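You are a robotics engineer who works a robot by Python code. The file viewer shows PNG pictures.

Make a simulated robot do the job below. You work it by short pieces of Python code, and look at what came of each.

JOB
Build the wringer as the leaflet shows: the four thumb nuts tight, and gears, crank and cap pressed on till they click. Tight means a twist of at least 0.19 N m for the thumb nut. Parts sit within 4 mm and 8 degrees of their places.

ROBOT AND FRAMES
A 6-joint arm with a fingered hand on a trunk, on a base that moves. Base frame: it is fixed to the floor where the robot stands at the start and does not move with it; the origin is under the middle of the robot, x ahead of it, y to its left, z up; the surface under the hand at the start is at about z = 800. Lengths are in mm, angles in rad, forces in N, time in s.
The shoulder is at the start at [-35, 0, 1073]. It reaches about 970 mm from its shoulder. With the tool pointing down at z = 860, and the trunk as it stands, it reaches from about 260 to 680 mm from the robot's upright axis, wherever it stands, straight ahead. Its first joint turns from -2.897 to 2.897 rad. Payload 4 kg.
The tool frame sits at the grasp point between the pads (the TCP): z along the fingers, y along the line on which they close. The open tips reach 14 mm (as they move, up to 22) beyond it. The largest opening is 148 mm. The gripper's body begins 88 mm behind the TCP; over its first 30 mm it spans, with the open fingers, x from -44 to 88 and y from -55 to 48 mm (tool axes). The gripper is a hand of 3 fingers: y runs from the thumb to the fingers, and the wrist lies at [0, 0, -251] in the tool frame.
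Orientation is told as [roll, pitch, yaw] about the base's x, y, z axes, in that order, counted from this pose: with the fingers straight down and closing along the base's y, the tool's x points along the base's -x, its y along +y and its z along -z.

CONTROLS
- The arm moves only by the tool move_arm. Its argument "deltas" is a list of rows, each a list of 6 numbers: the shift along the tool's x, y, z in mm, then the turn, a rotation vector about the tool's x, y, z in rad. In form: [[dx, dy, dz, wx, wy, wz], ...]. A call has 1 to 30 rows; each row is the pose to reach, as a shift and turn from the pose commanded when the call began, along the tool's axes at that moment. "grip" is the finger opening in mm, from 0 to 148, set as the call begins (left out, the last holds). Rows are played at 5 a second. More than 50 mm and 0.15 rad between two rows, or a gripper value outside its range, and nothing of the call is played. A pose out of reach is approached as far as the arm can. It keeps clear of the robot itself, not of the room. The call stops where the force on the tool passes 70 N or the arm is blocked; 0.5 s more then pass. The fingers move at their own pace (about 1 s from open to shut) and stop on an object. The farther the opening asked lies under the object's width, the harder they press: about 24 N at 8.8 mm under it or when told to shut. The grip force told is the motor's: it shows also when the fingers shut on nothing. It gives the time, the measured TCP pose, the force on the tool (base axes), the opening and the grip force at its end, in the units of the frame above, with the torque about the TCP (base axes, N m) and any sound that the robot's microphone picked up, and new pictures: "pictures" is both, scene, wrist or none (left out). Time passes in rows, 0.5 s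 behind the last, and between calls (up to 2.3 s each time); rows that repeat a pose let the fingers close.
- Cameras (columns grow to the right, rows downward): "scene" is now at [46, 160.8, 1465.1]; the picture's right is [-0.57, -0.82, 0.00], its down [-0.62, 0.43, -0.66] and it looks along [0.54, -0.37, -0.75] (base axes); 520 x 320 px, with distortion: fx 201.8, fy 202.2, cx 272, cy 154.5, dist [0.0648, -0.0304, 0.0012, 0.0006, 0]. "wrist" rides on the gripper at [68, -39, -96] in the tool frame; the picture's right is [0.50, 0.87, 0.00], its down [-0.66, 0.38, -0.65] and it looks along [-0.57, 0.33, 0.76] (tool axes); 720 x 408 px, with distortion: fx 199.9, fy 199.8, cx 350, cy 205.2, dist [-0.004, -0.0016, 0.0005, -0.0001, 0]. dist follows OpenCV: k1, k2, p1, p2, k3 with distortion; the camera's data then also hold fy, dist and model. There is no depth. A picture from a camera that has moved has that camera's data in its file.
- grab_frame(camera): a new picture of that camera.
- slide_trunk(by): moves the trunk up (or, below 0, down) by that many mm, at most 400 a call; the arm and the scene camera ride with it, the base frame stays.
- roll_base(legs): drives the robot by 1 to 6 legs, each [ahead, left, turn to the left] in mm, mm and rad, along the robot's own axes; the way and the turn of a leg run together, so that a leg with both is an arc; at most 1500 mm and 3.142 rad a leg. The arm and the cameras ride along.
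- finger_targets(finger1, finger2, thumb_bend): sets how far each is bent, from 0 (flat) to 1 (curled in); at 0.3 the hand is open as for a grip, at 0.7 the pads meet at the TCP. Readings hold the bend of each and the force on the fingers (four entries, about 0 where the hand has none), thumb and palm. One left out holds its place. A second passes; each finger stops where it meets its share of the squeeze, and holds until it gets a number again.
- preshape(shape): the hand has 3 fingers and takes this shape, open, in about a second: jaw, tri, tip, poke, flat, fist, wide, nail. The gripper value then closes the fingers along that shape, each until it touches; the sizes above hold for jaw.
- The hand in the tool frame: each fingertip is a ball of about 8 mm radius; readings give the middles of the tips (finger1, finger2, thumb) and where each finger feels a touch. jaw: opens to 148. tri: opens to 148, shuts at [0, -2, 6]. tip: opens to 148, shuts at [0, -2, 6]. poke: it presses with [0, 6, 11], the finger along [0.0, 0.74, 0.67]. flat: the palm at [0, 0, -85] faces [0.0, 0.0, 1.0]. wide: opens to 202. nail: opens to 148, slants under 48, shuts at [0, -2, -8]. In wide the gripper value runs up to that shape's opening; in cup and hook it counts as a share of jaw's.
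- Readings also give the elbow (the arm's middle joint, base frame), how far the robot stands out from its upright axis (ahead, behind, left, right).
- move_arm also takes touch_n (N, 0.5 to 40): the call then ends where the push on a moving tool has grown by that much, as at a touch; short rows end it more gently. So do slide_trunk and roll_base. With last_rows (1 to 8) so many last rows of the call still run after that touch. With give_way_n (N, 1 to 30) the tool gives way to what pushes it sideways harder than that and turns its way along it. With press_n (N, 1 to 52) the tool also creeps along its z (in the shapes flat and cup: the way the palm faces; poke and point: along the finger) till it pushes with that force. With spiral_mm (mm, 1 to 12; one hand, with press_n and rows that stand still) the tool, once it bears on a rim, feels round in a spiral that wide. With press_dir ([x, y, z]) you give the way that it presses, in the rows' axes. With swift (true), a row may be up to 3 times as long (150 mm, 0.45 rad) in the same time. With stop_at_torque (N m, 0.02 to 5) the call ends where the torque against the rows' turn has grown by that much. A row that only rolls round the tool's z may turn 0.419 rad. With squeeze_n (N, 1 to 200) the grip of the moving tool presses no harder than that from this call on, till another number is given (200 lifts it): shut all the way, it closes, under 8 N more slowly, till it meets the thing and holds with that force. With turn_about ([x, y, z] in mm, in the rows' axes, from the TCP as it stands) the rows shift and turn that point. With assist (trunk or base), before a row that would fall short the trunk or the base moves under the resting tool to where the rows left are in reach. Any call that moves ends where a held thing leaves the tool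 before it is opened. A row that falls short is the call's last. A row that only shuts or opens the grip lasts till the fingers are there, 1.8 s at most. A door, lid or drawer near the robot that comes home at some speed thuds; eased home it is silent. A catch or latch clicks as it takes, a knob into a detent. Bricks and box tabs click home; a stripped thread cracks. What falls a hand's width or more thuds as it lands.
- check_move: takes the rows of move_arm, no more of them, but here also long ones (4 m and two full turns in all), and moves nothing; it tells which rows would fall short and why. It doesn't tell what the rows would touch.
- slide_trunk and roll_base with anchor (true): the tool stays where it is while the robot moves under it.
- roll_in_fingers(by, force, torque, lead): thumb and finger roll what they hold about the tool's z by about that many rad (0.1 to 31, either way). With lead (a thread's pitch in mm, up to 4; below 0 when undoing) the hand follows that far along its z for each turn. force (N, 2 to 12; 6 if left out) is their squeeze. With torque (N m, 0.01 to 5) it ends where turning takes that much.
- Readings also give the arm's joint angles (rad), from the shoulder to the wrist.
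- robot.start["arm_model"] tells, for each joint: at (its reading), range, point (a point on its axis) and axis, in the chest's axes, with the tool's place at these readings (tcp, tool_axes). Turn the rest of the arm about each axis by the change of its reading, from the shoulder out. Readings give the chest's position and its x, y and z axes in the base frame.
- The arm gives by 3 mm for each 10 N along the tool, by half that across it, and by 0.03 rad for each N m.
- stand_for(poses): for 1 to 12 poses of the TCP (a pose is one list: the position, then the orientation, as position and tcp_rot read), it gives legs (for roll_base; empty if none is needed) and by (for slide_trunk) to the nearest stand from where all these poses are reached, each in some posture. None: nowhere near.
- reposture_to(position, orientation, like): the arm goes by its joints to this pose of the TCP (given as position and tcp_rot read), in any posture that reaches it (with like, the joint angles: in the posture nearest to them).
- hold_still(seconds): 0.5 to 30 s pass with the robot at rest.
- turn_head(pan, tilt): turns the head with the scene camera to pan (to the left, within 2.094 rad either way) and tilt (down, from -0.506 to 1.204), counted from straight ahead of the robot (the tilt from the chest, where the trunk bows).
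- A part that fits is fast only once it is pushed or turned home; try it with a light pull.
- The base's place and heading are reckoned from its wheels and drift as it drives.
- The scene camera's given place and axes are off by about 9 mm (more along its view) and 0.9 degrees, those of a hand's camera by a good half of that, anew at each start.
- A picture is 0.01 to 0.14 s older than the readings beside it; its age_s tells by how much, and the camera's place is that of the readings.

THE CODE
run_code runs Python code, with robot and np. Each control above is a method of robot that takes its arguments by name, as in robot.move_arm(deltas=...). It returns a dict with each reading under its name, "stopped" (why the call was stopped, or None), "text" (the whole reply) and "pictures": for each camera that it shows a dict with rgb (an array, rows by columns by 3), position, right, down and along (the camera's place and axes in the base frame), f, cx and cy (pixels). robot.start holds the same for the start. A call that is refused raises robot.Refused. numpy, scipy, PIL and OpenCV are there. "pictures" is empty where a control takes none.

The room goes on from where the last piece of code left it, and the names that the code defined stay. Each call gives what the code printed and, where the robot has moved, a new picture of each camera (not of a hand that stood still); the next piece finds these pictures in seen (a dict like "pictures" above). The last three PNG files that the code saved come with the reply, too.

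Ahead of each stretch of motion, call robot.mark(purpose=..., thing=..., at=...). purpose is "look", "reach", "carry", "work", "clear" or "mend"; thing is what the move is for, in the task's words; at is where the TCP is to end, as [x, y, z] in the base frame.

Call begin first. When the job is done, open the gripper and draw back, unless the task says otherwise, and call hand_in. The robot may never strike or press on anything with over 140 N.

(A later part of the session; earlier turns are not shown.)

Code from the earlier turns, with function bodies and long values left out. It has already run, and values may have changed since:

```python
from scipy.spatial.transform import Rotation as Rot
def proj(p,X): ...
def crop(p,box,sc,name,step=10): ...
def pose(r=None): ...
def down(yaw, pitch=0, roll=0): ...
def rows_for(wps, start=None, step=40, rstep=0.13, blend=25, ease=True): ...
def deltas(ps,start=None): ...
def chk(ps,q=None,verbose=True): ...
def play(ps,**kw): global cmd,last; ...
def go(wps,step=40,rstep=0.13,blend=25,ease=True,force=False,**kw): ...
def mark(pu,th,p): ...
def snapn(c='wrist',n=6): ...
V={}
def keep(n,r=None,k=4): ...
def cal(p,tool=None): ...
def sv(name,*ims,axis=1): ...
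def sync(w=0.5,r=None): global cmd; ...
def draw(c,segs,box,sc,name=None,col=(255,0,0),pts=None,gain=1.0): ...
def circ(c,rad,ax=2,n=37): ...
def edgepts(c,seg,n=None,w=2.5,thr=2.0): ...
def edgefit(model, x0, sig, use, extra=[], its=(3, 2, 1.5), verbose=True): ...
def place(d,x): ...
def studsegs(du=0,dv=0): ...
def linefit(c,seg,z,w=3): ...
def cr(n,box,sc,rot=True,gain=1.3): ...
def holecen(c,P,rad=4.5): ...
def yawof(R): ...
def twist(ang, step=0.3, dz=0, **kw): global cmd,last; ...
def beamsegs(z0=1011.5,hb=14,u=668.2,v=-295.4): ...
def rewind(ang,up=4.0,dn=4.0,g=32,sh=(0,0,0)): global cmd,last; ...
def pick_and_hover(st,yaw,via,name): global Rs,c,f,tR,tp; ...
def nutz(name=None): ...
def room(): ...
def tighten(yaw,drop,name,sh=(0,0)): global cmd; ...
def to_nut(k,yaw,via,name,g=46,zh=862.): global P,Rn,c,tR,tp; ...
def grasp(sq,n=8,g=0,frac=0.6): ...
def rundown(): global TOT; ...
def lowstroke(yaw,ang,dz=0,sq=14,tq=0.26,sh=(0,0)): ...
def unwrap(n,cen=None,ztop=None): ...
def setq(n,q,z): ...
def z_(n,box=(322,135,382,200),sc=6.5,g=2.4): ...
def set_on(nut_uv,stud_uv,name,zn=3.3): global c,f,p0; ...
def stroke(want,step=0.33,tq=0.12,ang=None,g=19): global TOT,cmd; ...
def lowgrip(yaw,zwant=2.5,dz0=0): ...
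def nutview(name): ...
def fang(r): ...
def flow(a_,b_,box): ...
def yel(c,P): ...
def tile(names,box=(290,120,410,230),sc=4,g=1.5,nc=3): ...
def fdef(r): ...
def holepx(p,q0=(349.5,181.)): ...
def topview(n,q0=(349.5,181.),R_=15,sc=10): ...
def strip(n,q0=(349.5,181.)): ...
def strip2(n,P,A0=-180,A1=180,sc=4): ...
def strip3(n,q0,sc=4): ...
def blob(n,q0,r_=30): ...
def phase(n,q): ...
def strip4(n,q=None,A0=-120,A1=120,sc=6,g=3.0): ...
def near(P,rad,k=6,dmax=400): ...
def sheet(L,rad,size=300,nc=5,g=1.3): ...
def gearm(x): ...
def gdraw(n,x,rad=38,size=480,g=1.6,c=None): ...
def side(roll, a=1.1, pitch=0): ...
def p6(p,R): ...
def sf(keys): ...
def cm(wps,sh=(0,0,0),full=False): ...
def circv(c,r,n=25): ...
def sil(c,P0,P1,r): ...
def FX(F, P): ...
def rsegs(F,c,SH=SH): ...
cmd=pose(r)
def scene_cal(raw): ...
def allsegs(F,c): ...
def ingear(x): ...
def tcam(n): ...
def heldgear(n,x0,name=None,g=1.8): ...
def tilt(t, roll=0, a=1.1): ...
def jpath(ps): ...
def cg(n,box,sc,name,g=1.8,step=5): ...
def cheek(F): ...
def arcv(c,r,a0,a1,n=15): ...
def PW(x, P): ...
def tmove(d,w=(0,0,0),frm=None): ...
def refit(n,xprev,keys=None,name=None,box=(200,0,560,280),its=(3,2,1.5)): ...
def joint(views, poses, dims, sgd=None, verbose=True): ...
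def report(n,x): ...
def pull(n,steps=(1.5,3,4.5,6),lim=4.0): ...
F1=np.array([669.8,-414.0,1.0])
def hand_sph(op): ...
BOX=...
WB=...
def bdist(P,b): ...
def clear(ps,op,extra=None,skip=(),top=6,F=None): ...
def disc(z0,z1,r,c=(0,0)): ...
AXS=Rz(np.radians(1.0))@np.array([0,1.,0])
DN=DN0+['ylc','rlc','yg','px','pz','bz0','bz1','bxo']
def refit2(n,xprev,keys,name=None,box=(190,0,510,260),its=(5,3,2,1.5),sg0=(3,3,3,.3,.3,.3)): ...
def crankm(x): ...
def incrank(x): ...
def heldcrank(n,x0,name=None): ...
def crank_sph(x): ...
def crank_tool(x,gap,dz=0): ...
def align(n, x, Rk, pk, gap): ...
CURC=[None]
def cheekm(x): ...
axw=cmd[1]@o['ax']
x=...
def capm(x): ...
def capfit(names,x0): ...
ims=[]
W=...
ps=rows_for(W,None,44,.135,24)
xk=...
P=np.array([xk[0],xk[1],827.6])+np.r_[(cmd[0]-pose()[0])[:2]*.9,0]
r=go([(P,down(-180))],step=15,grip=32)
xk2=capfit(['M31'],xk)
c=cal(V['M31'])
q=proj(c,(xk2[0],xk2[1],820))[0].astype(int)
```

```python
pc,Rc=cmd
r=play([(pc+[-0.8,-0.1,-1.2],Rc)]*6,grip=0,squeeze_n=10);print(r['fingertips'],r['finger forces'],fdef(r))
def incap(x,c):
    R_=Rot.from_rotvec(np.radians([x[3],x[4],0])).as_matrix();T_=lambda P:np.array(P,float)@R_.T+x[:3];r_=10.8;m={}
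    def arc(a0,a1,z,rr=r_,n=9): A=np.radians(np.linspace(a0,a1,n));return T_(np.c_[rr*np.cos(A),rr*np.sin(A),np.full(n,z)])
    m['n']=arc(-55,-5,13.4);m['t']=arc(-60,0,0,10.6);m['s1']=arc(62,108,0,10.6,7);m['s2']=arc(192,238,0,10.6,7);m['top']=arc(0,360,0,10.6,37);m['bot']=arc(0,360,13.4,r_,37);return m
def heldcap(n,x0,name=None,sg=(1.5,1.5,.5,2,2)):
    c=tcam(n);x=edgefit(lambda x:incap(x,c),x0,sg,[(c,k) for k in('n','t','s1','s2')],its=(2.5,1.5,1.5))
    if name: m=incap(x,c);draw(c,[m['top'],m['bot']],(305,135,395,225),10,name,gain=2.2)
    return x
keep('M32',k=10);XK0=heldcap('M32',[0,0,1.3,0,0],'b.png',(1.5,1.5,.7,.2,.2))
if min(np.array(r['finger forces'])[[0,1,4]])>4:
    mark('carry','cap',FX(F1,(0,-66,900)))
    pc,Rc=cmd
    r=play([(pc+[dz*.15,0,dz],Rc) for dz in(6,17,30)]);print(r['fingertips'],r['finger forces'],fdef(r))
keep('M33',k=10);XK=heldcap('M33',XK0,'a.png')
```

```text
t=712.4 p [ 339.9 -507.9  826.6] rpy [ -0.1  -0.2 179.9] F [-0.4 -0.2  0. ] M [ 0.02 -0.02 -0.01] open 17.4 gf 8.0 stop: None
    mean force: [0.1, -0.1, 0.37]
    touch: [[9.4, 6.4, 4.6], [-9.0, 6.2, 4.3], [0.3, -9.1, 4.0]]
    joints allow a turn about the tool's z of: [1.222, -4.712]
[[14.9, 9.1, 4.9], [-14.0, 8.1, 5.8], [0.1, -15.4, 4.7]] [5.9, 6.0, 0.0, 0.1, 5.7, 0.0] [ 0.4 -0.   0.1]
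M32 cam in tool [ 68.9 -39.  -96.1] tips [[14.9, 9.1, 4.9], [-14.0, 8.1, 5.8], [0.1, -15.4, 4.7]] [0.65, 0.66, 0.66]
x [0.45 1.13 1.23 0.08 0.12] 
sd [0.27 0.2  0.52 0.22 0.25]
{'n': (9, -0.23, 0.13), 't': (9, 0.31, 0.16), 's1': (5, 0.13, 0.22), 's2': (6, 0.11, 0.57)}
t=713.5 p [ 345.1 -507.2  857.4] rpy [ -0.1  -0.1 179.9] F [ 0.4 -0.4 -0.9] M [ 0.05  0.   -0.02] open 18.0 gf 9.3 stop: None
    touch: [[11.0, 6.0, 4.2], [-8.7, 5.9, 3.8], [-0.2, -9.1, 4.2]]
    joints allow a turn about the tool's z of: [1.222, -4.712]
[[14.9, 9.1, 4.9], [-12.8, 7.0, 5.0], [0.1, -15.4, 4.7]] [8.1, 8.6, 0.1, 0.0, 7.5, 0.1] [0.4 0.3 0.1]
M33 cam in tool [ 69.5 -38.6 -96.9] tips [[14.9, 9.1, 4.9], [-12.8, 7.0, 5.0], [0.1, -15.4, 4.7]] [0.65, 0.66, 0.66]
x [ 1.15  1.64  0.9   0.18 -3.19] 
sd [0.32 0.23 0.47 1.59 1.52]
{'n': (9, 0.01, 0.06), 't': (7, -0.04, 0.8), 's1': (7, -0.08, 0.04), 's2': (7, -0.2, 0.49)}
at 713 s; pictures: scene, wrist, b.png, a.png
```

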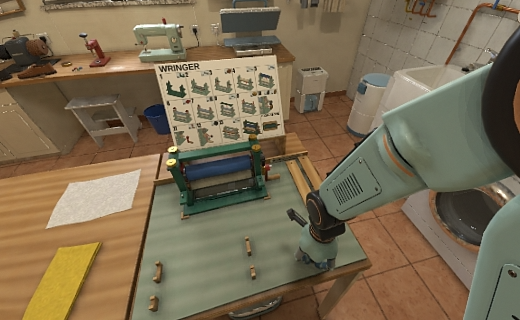

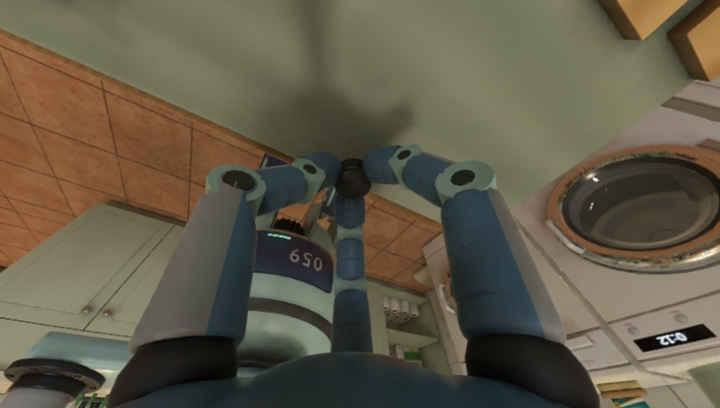

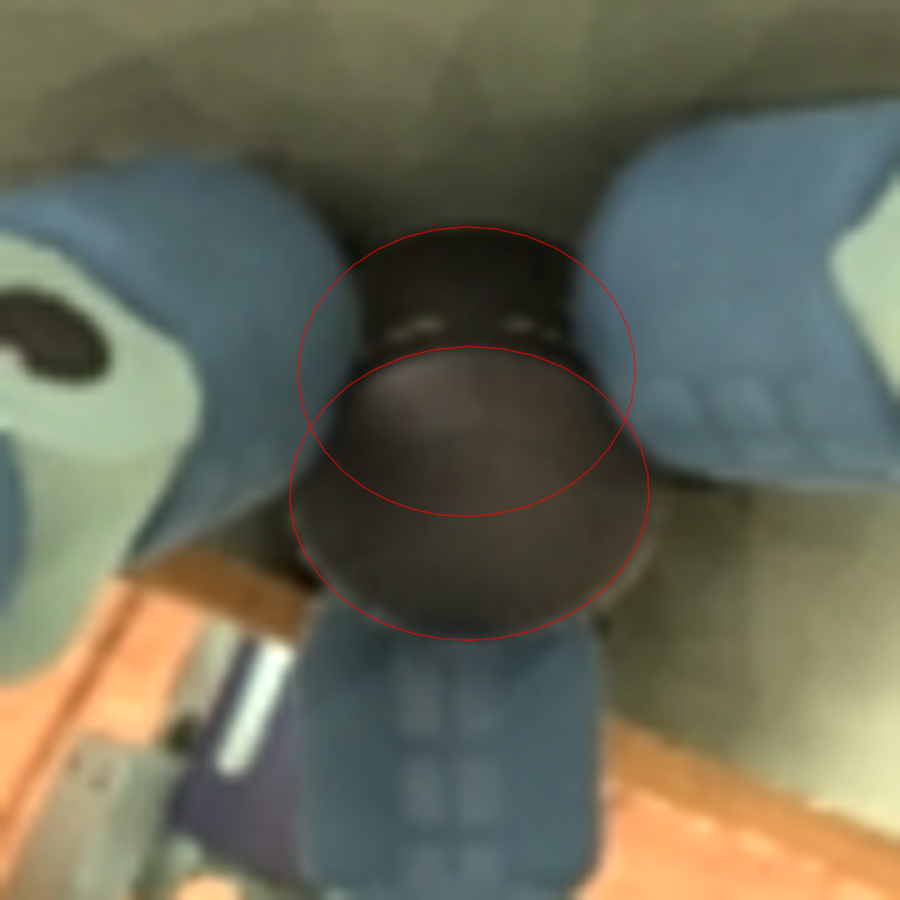

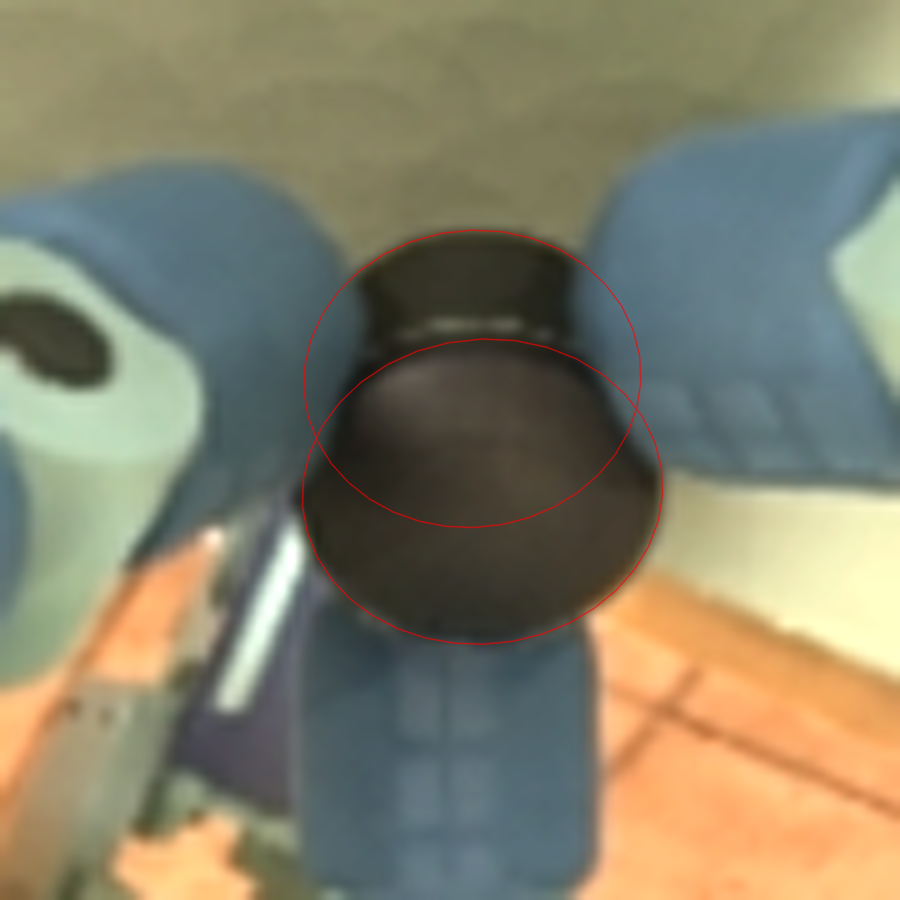

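```python
XK=np.array([0.7,1.5,1.2,0,0.])
Rk0=side(0,1.0);LW=np.array([671.2,-476.5,900.0])
Pp=LW-AXS*18-Rk0@(XK[:3]+[0,0,13.4])
W=[(np.array([420,-512,905.]),tilt(6,0)),(np.array([570,-535,930.]),tilt(55,0)),(Pp+[-10,-12,4],tilt(87,0)),(Pp,Rk0)]
ps=rows_for(W,None,42,.135,35);chk(ps);jpath(ps);clear(ps,18,np.array([[0.7,1.5,8,10.8]]))
t=robot.check_move(deltas=deltas(ps))['text'];print(t)
if t.startswith('every'):
    r=play(ps);print(r['fingertips'],r['finger forces'],fdef(r))
    keep('M34',k=14);XK=heldcap('M34',XK,'a.png',(1,1,.5,1,1))
    CURC[0]=cal(V['M34']);x[:6]=[669.8,-414.8,.8,-.1,-.05,1.0]
    x,o=refit2('M34',x,['bb','bf','top2','pb','lb','brB','ghub','ff1','pr4','cb2','bb5'],'b.png',box=(170,0,530,280),sg0=(3,3,3,.5,.5,.5))
```

```text
rows 14 ik err 0.0 margins [2.48 0.78 0.14 1.47 0.13 1.42] qend [0.33 1.28 0.   0.79 1.39 1.88 0.87]
max joint step [0.09 0.15 0.   0.2  0.19 0.14 0.22] min [-0.08  0.13  0.    0.79 -0.03  0.36  0.68] max [0.38 1.28 0.   2.48 1.39 1.88 1.68]
clearance: ['shaftL 14 (row 13, [1. 2. 8.])', 'crank 25 (row 13, [1. 2. 8.])', 'mat 29 (row 0, [1. 2. 8.])', 'boards 33 (row 13, [   0.   28. -103.])', 'leaflet 35 (row 13, [  72.  -42. -100.])', 'chandle 39 (row 13, [20. 12. -9.])']
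every row is in reach
fingertips at the last pose, as now bent (base frame): [[802.0, -281.0, 893.0], [775.0, -289.0, 895.0], [788.0, -285.0, 917.0]]
t=716.7 p [ 670.3 -508.6  901. ] rpy [ -90.    -0.1 -178.7] F [-0.2 -0.4  0.3] M [ 0.01 -0.    0.03] open 18.0 gf 9.4 stop: None
    touch: [[9.7, 6.4, 4.2], [-8.5, 6.4, 4.1], [1.1, -9.7, 4.1]]
    joints allow a turn about the tool's z of: [2.094, -3.84]
[[14.9, 9.1, 4.9], [-13.9, 6.9, 4.5], [0.6, -13.8, 4.9]] [9.1, 8.3, 0.0, 0.0, 7.6, 0.0] [0.4 1.  0.6]
M34 cam in tool [ 67.6 -39.4 -96.5] tips [[14.9, 9.1, 4.9], [-13.9, 6.9, 4.5], [0.6, -13.8, 4.9]] [0.66, 0.66, 0.66]
x [ 1.66  1.1  -0.51 -1.11 -2.86] 
sd [0.33 0.24 0.59 1.38 1.11]
{'n': (6, 0.03, 0.29), 't': (7, -0.21, 0.19), 's1': (7, -0.17, 0.1), 's2': (7, -0.25, 0.15)}
M34 U [ 670.2 -447.2  948.9] tool [  1.1 -47.9  61.4]
M34 L [ 672.  -477.5  899.6] tool [ 2.4  1.4 31. ]
   pose [ 670.3  -415.6     0.54   -0.18   -0.24    0.89] axis in tool [0.006 0.003 1.   ]
at 717 s; pictures: scene, wrist, a.png, b.png
```

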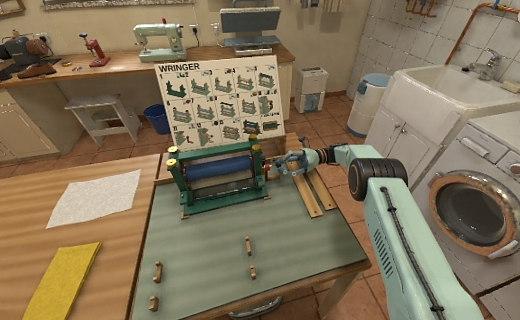

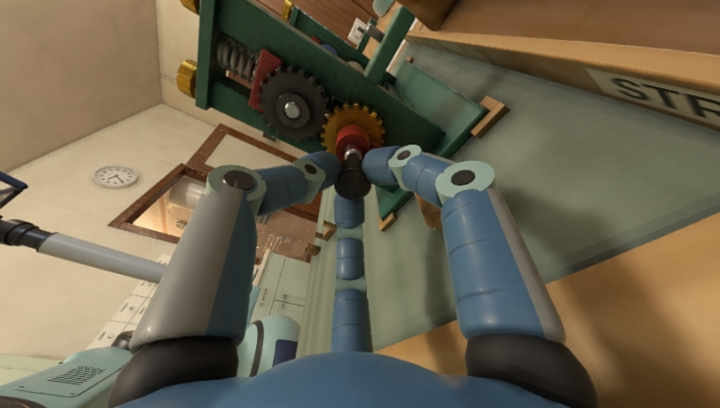

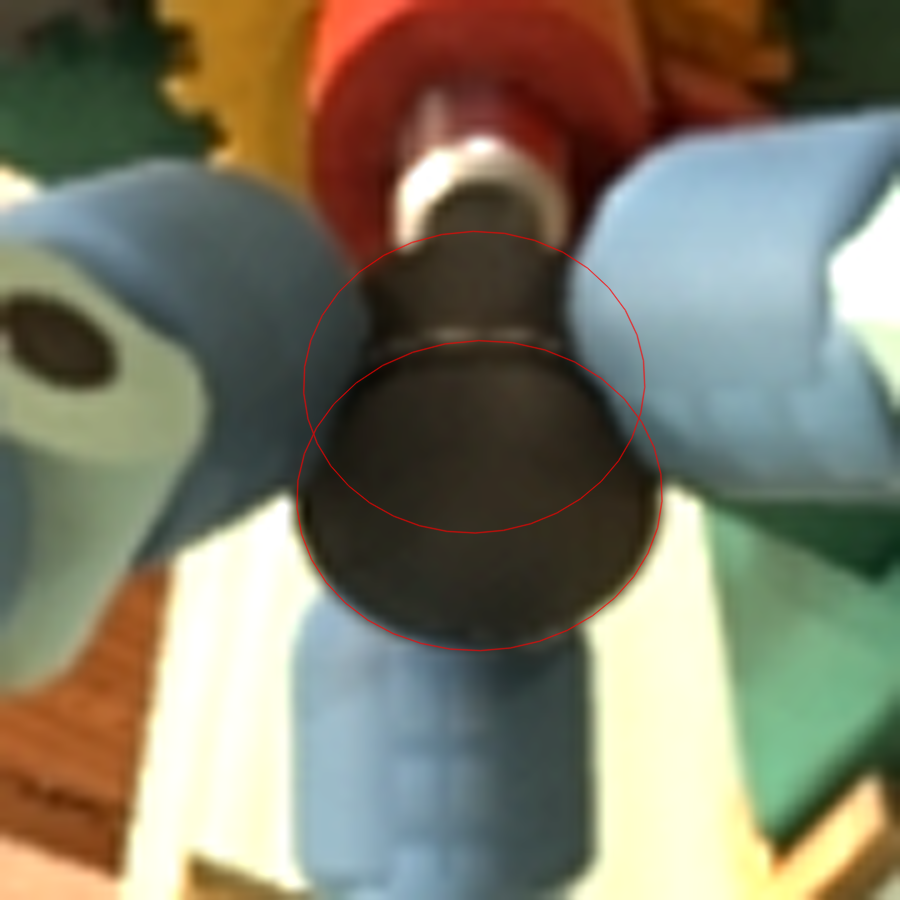

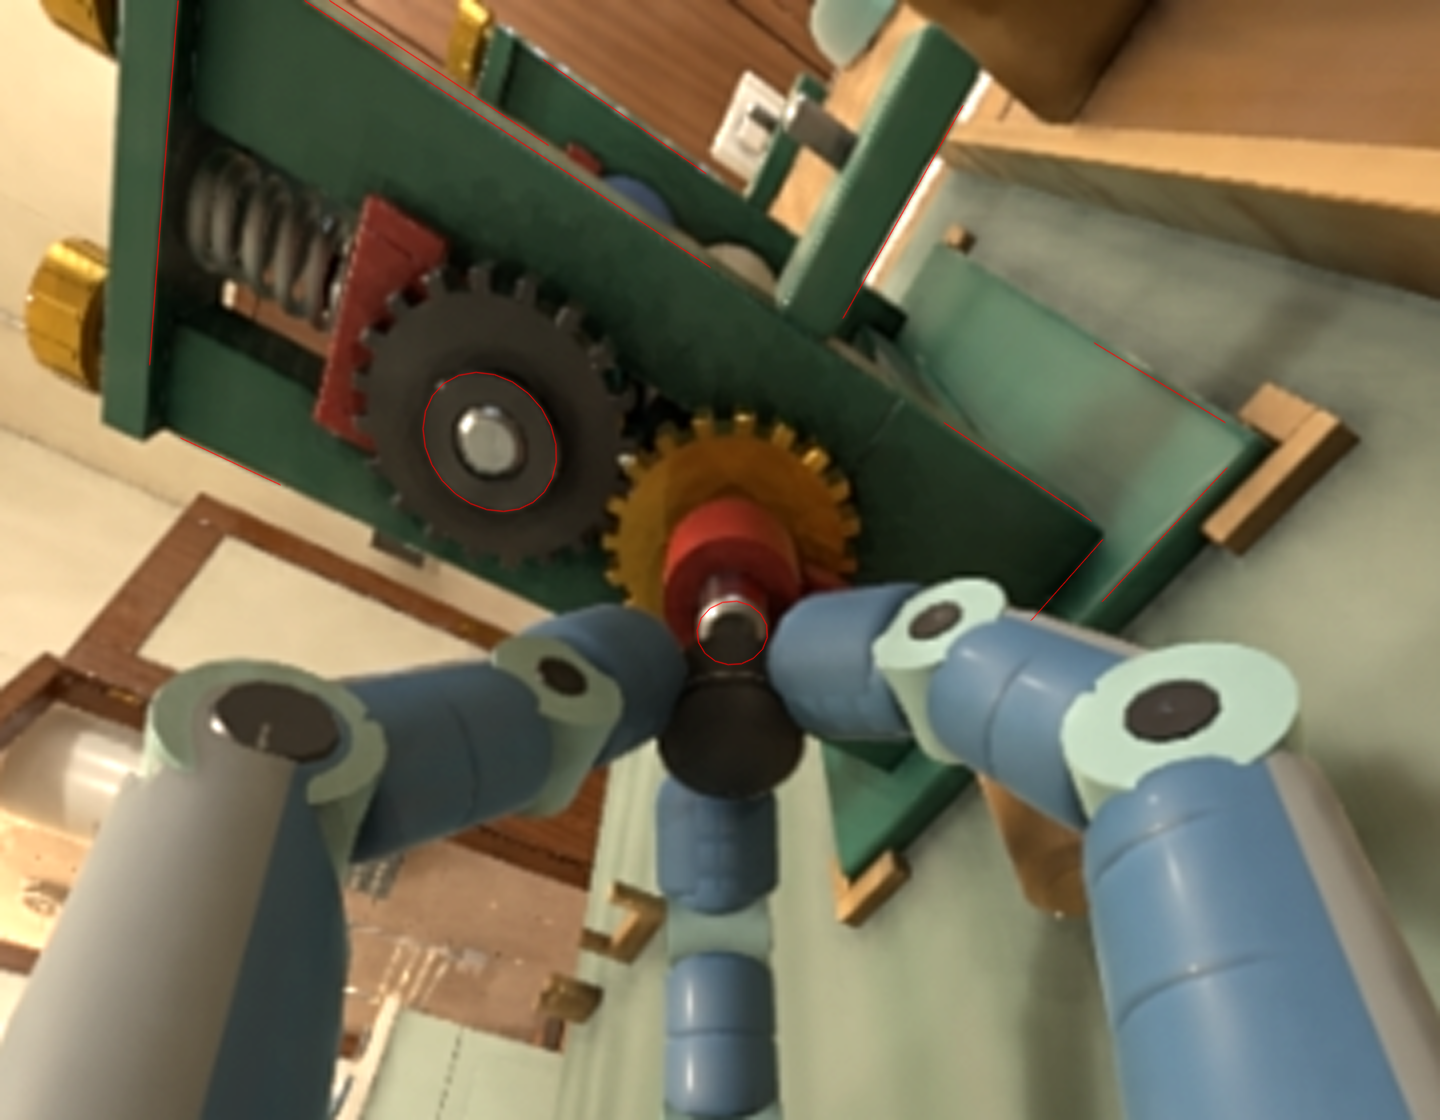

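```python
cheekm2=cheekm
def cheekm(x):
    d=dict(zip(DN,x[6:]));m=cheekm2(x)
    m['lendT']=PW(x,arcv((d['xl'],d['yl']+0.8,d['zl']),6.1,-50,110,11));m['cboss']=PW(x,arcv((d['xl'],d['ylc']-14.4-16.6,d['zl']),13.02,-50,110,13));return m
K34=['bb','bf','top2','pb','lb','brB','ghub','ff1','pr4','cb2','bb5','lendT','cboss']
x,o=refit2('M34',x,K34,'b.png',box=(270,90,430,230),sg0=(3,3,3,.5,.5,.5),its=(2,1.5))
c=tcam('M34');XK=heldcap('M34',[0.8,1.7,1.0,0,0],None,(1,1,.15,.3,.3));XK[3:]=0
pk=XK[:3]+[0,0,13.4];dp,w=align('M34',x,np.eye(3),pk,3.0);w[2]=0
r=play(rows_for([tmove(dp,w)],None,8,.05));print(r['fingertips'])
keep('M35',k=12);XK=heldcap('M35',XK,'a.png',(1,1,.15,.3,.3));XK[3:]=0
CURC[0]=cal(V['M35']);x,o=refit2('M35',x,K34[:-2]+['cboss'],'c.png',box=(170,0,530,280),sg0=(3,3,3,.5,.5,.5))
pk=XK[:3]+[0,0,13.4];dp,w=align('M35',x,np.eye(3),pk,1.0);w[2]=0
```

```text
M34 U [ 670.2 -447.2  948.9] tool [  1.1 -47.8  61.4]
M34 L [ 672.  -477.5  899.5] tool [ 2.4  1.5 31.1]
   pose [ 670.29 -415.59    0.52   -0.12   -0.24    0.9 ] axis in tool [0.006 0.002 1.   ]
x [ 0.93  1.6   0.85 -0.1  -0.4 ] 
sd [0.18 0.18 0.24 0.32 0.57]
{'n': (6, -0.0, 0.49), 't': (9, -0.36, 0.51), 's1': (7, -0.5, 0.13), 's2': (7, -0.74, 0.04)}
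move [ 1.3 -0.1 13.8] turn [-0.1  0.4 -0.4] part bottom to shaft end (part axes) [ 1.4 -0.1 16.8]
t=717.6 p [ 671.2 -494.   902.1] rpy [ -89.6   -0.2 -179.4] F [1.1 0.2 0.8] M [-0.01 -0.01  0.01] open 18.0 gf 10.6 stop: None
    touch: [[11.6, 6.9, 3.6], [-7.6, 6.0, 3.9], [1.9, -8.6, 3.8]]
    joints allow a turn about the tool's z of: [2.094, -3.84]
[[14.8, 8.1, 5.1], [-13.2, 8.2, 4.9], [0.6, -13.8, 4.9]]
M35 cam in tool [ 68.5 -39.3 -96.8] tips [[14.8, 8.1, 5.1], [-13.2, 8.2, 4.9], [0.6, -13.8, 4.9]] [0.65, 0.67, 0.66]
x [ 1.28  1.57  0.75 -0.15 -2.09] 
sd [0.19 0.15 0.19 0.36 1.26]
{'n': (9, 0.14, 0.18), 't': (9, -0.54, 0.56), 's1': (7, -0.41, 0.15), 's2': (7, -0.47, 0.06)}
M35 U [ 669.5 -446.1  948.9] tool [ -1.4 -47.2  47.6]
M35 L [ 671.2 -476.2  899.5] tool [ 0.2  2.4 17.8]
   pose [ 669.47 -414.37    0.66   -0.01   -0.05    1.04] axis in tool [-0.008 -0.007  1.   ]
move [-0.9  1.   2.6] turn [ 0.4 -0.5 -0.3] part bottom to shaft end (part axes) [-1.   0.9  3.6]
at 718 s; pictures: scene, wrist, b.png, a.png, c.png
```

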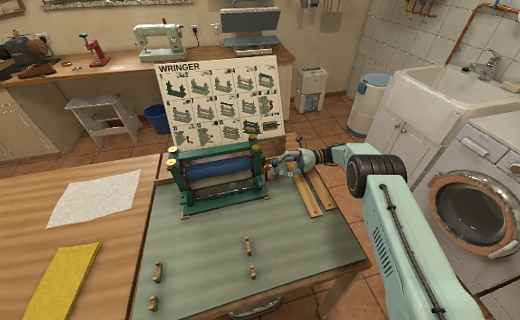

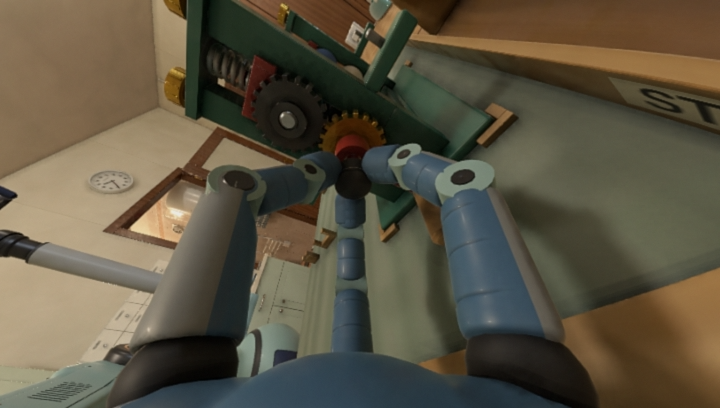

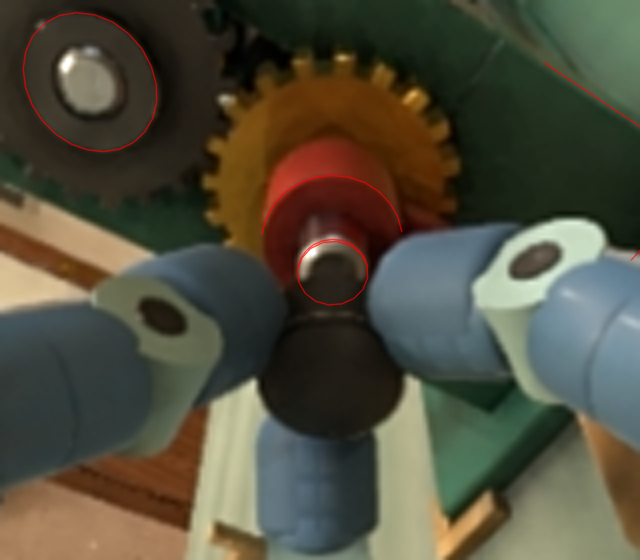

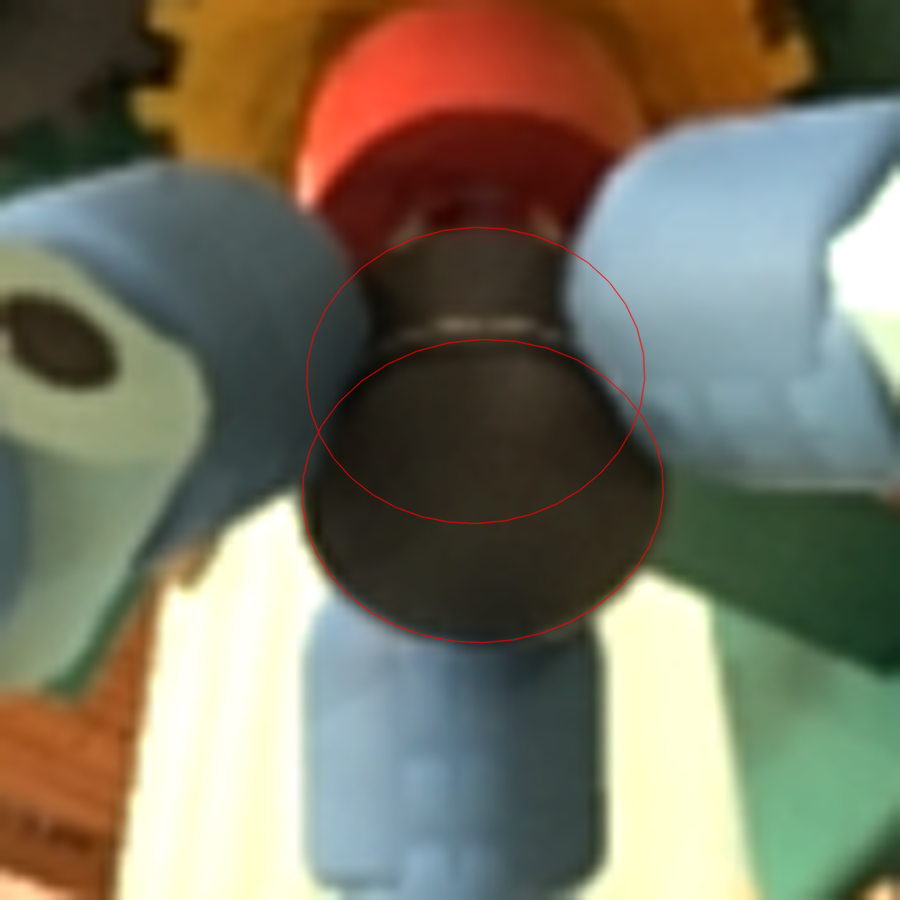

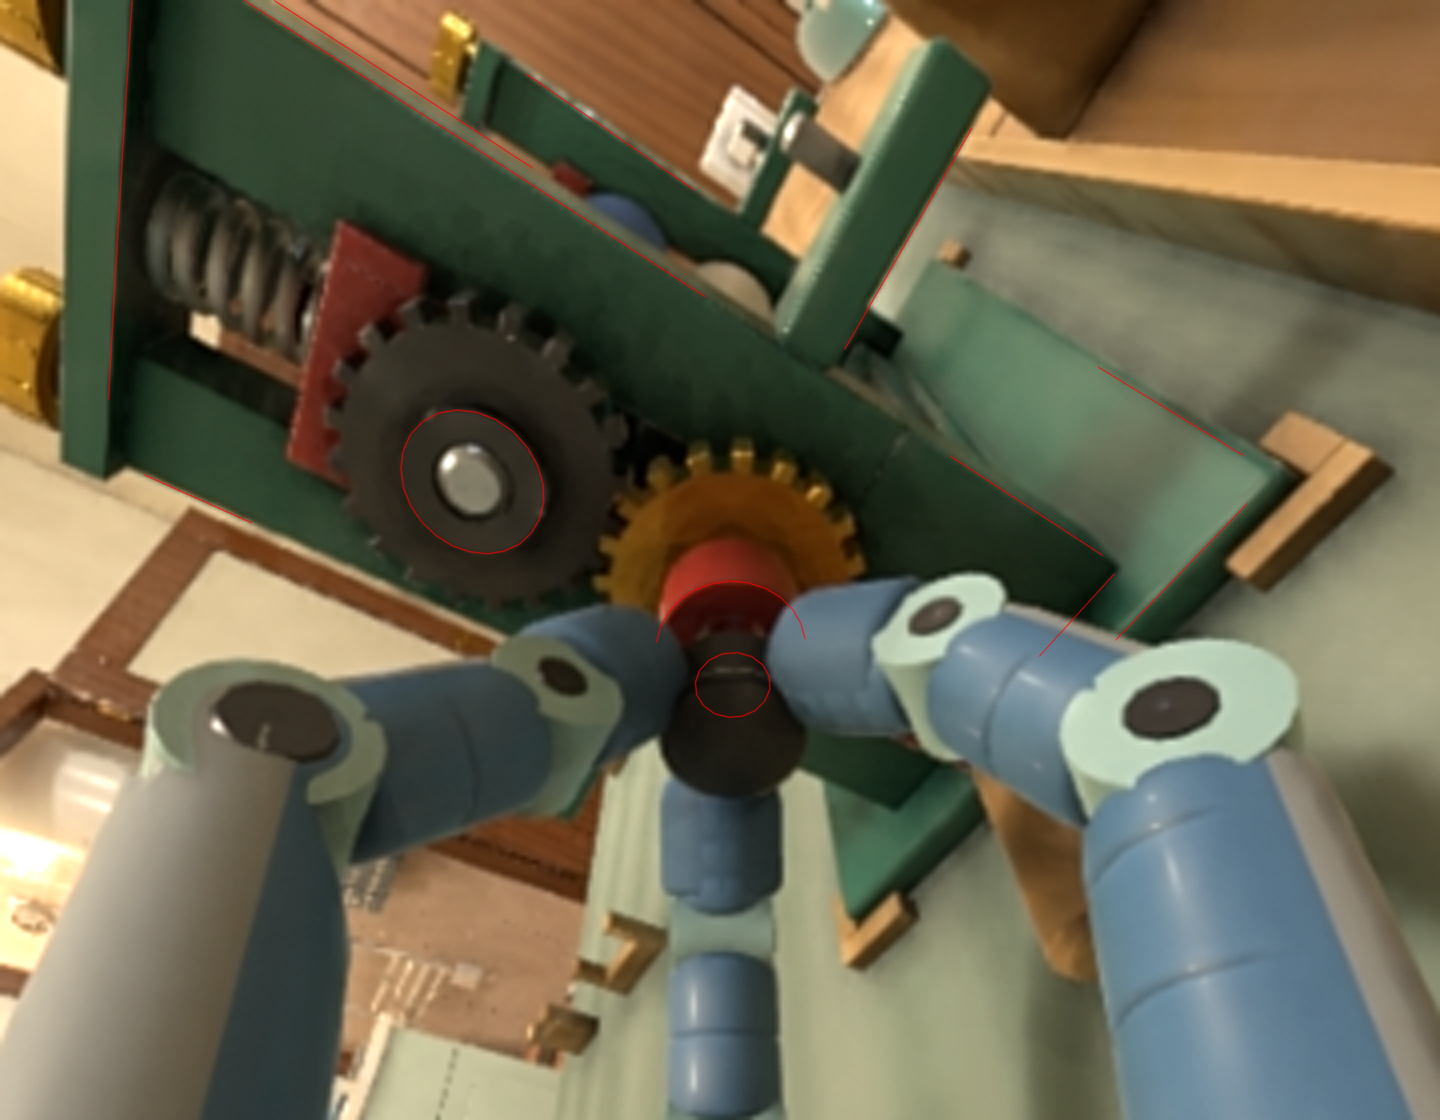

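```python
import inspect
print(o['ax'], pose())
p1=tmove(dp,w)
mark('work','cap',p1[0]+p1[1]@np.array([0,0,11.]))
rows=[p1,p1]+[tmove((0,0,z),frm=p1) for z in (1.5,3,4.5,6,7.5,9)]
r=play(rows,touch_n=4)
print(r['fingertips'],r['finger forces'])
keep('c10',k=4)
crop(V['c10'],(250,130,450,300),4,'a.png')
```

```text
[-0.008 -0.007  1.   ] (array([ 671.189, -494.023,  902.1  ]), array([[ 1.   , -0.004, -0.01 ],
       [ 0.01 , -0.007,  1.   ],
       [-0.004, -1.   , -0.007]]))
t=719.4 p [ 670.1 -483.8  899.7] rpy [ -90.2   -0.2 -179. ] F [ 0.4 -0.3  0.4] M [ 0.01 -0.03  0.02] open 17.8 gf 10.2 stop: None
    touch: [[11.2, 7.0, 3.6], [-7.9, 5.7, 4.5], [0.9, -8.9, 3.2]]
    joints allow a turn about the tool's z of: [2.094, -3.84]
[[14.8, 8.7, 4.4], [-12.8, 6.9, 4.6], [0.6, -13.8, 4.9]] [9.4, 8.5, 0.0, 0.0, 7.4, 0.0]
c10 cam in tool [ 68.2 -41.5 -95.4] tips [[14.8, 8.7, 4.4], [-12.8, 6.9, 4.6], [0.6, -13.8, 4.9]] [0.65, 0.67, 0.66]
at 719 s; pictures: scene, wrist, a.png
```

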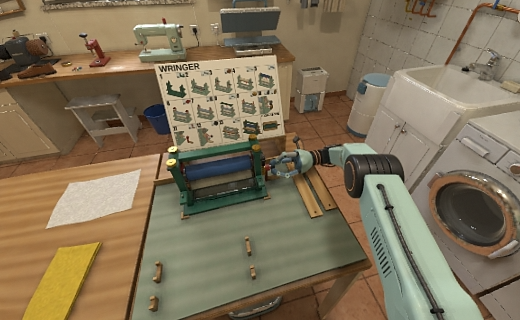

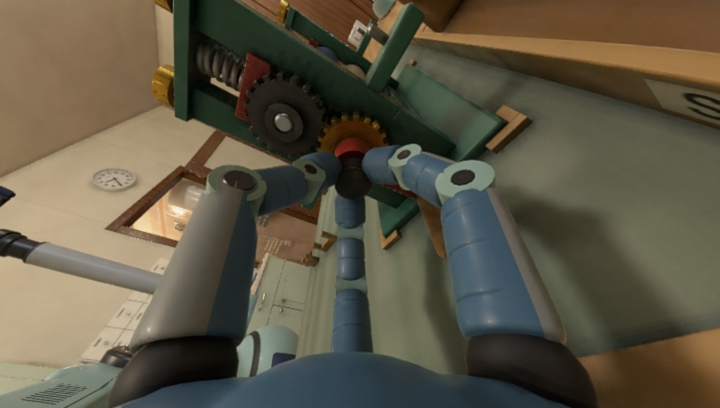

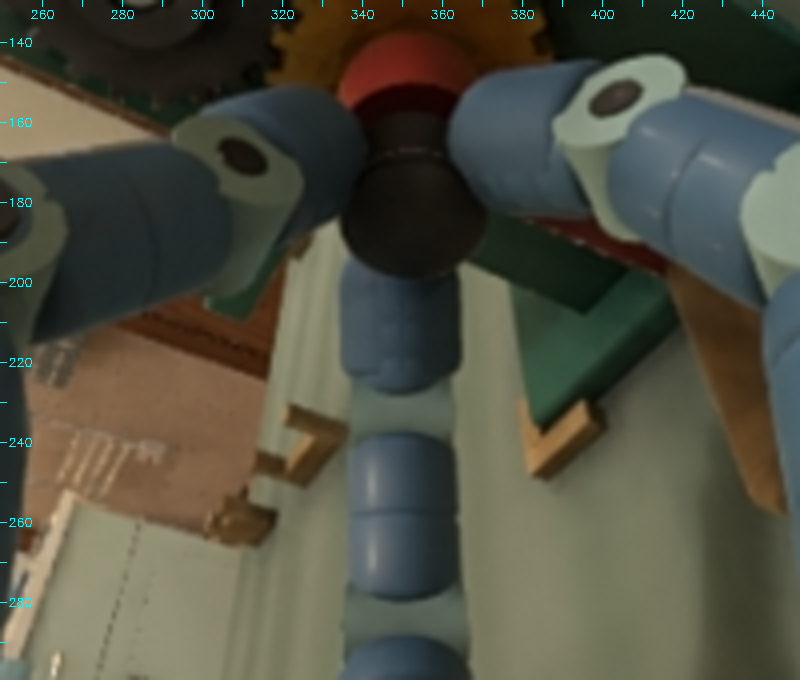

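```python
r=play([cmd]*8,press_n=10)
print(r['fingertips'],r['finger forces'])
keep('c11',k=4)
crop(V['c11'],(250,110,450,280),4,'a.png')
```

```text
t=721.2 p [ 669.9 -477.6  900.9] rpy [ -90.1   -0.2 -179.1] F [ 0.8 -9.6 -1. ] M [-0.04  0.02  0.  ] open 18.5 gf 9.7 stop: None
    mean force: [2.46, -6.7, -0.38]
    touch: [[10.6, 6.2, 4.6], [-8.1, 6.2, 3.9], [1.5, -9.1, 3.9]]
    joints allow a turn about the tool's z of: [2.094, -3.84]
[[14.8, 8.7, 4.4], [-12.8, 6.9, 4.6], [0.6, -13.8, 4.9]] [10.7, 9.0, 0.1, 0.0, 8.0, 0.0]
c11 cam in tool [ 67.8 -40.  -97.5] tips [[14.8, 8.7, 4.4], [-12.8, 6.9, 4.6], [0.6, -13.8, 4.9]] [0.65, 0.67, 0.66]
at 721 s; pictures: scene, wrist, a.png
```

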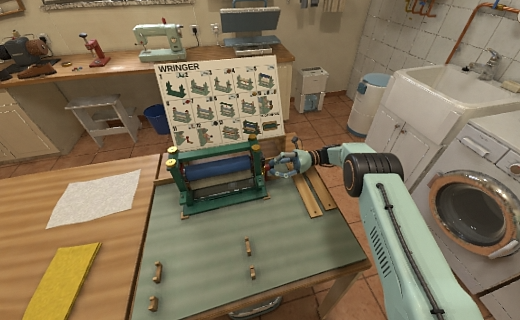

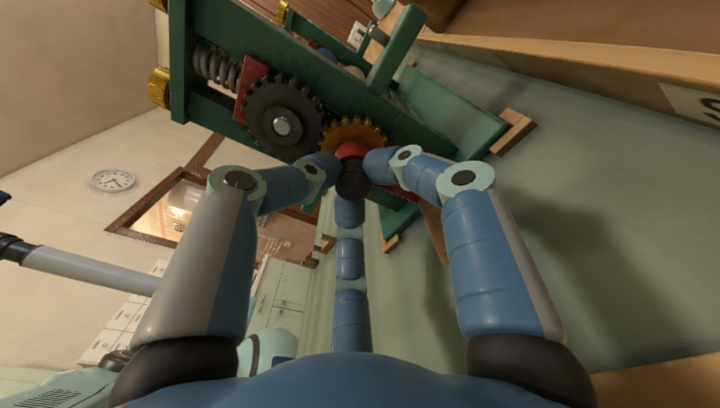

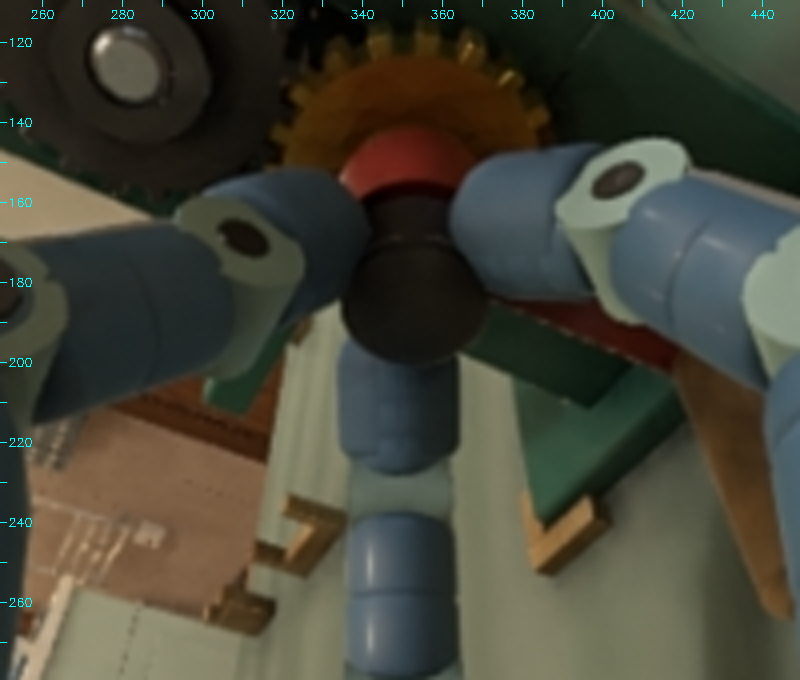

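```python
r=play([cmd]*7,press_n=14)
print(r['fingertips'],r['finger forces'])
keep('c12',k=4)
crop(V['c12'],(250,110,450,280),4,'a.png')
```

```text
t=722.8 p [ 670.  -476.6  902.2] rpy [ -90.1   -0.2 -179.1] F [  1.8 -14.8   0.2] M [-0.05  0.01 -0.1 ] open 18.5 gf 9.5 stop: None
    mean force: [4.53, -11.45, -0.51]
    touch: [[11.2, 6.6, 6.1], [-8.4, 6.1, 5.0], [1.5, -8.9, 4.3]]
    joints allow a turn about the tool's z of: [2.094, -3.84]
    heard: snap
[[14.8, 8.7, 4.4], [-12.8, 6.9, 4.6], [0.6, -13.8, 4.9]] [13.2, 9.6, 0.1, 0.0, 8.5, 0.0]
c12 cam in tool [ 67.8 -38.7 -97.3] tips [[14.8, 8.7, 4.4], [-12.8, 6.9, 4.6], [0.6, -13.8, 4.9]] [0.66, 0.67, 0.66]
at 723 s; pictures: scene, wrist, a.png
```

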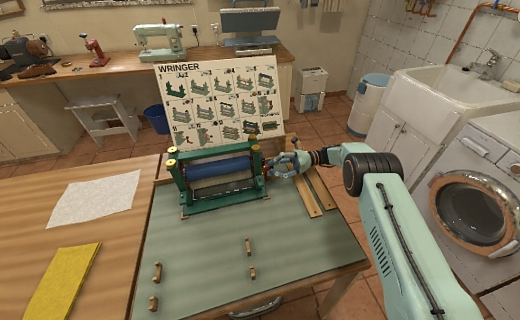

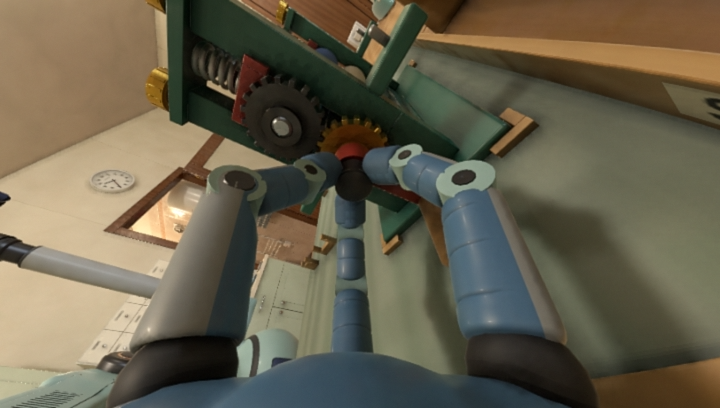

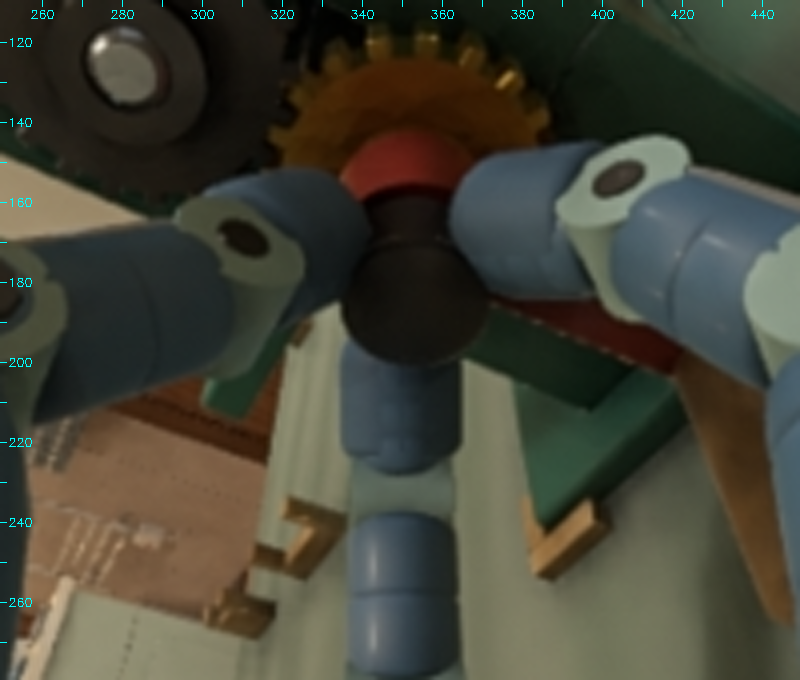

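```python
r=pull('c13',(2,4,6,8,9.5))
crop(V['c13'],(250,110,450,280),4,'a.png')
```

```text
t=724.1 p [ 668.9 -478.6  900.1] rpy [ -90.1   -0.2 -179. ] F [1.2 1.6 1.4] M [-0.    0.03  0.04] open 17.6 gf 9.6 stop: None
    touch: [[10.7, 8.1, 3.8], [-7.9, 6.5, 3.2], [0.7, -9.6, 4.6]]
    joints allow a turn about the tool's z of: [2.094, -3.84]
moved [-1.1  2.1 -1.9] pull 1.6 N [[14.8, 8.7, 4.4], [-12.4, 7.3, 4.7], [0.6, -13.8, 4.9]]
c13 cam in tool [ 68.6 -41.  -96.8] tips [[14.8, 8.7, 4.4], [-12.4, 7.3, 4.7], [0.6, -13.8, 4.9]] [0.65, 0.67, 0.66]
at 724 s; pictures: scene, wrist, a.png
```

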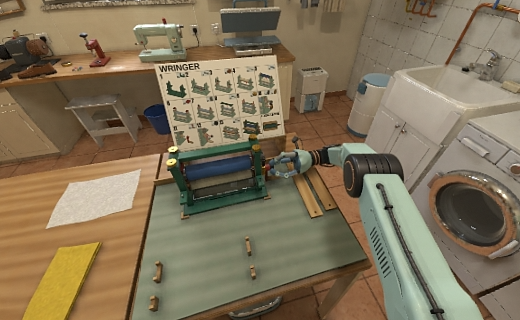

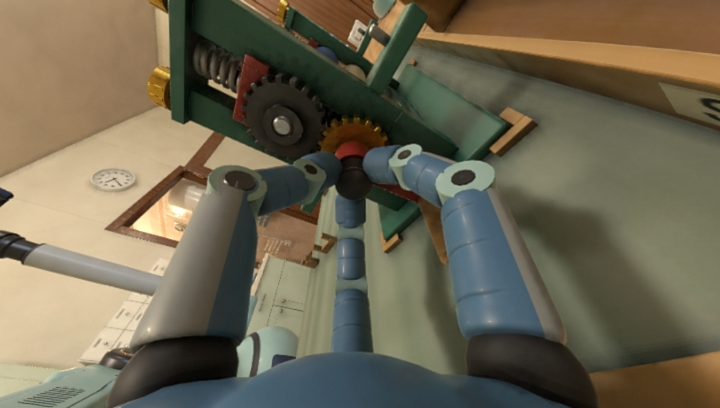

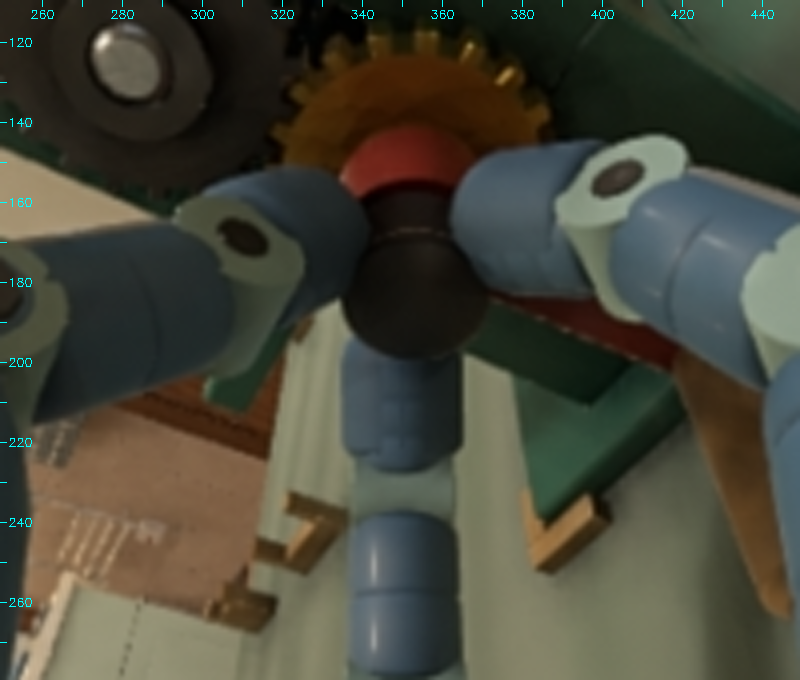

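```python
r=pull('c14',(1.2,2.2))
crop(V['c14'],(250,110,450,280),4,'a.png')
print(cmd)
```

```text
t=724.7 p [ 669.1 -478.9  899.6] rpy [ -90.3   -0.2 -178.9] F [-0.8  5.   2.4] M [0.03 0.03 0.05] open 18.2 gf 10.2 stop: None
    touch: [[11.2, 6.0, 4.0], [-7.7, 6.7, 5.3], [1.2, -9.6, 4.4]]
    joints allow a turn about the tool's z of: [2.094, -3.84]
moved [ 0.2  0.5 -0.3] pull 5.1 N [[15.5, 8.3, 4.6], [-12.6, 7.1, 4.8], [0.6, -13.8, 4.9]]
c14 cam in tool [ 68.5 -41.3 -96.8] tips [[15.5, 8.3, 4.6], [-12.6, 7.1, 4.8], [0.6, -13.8, 4.9]] [0.65, 0.66, 0.65]
(array([ 670.2  , -488.321,  902.174]), array([[ 1.   , -0.003, -0.015],
       [ 0.015,  0.002,  1.   ],
       [-0.003, -1.   ,  0.002]]))
at 725 s; pictures: scene, wrist, a.png
```

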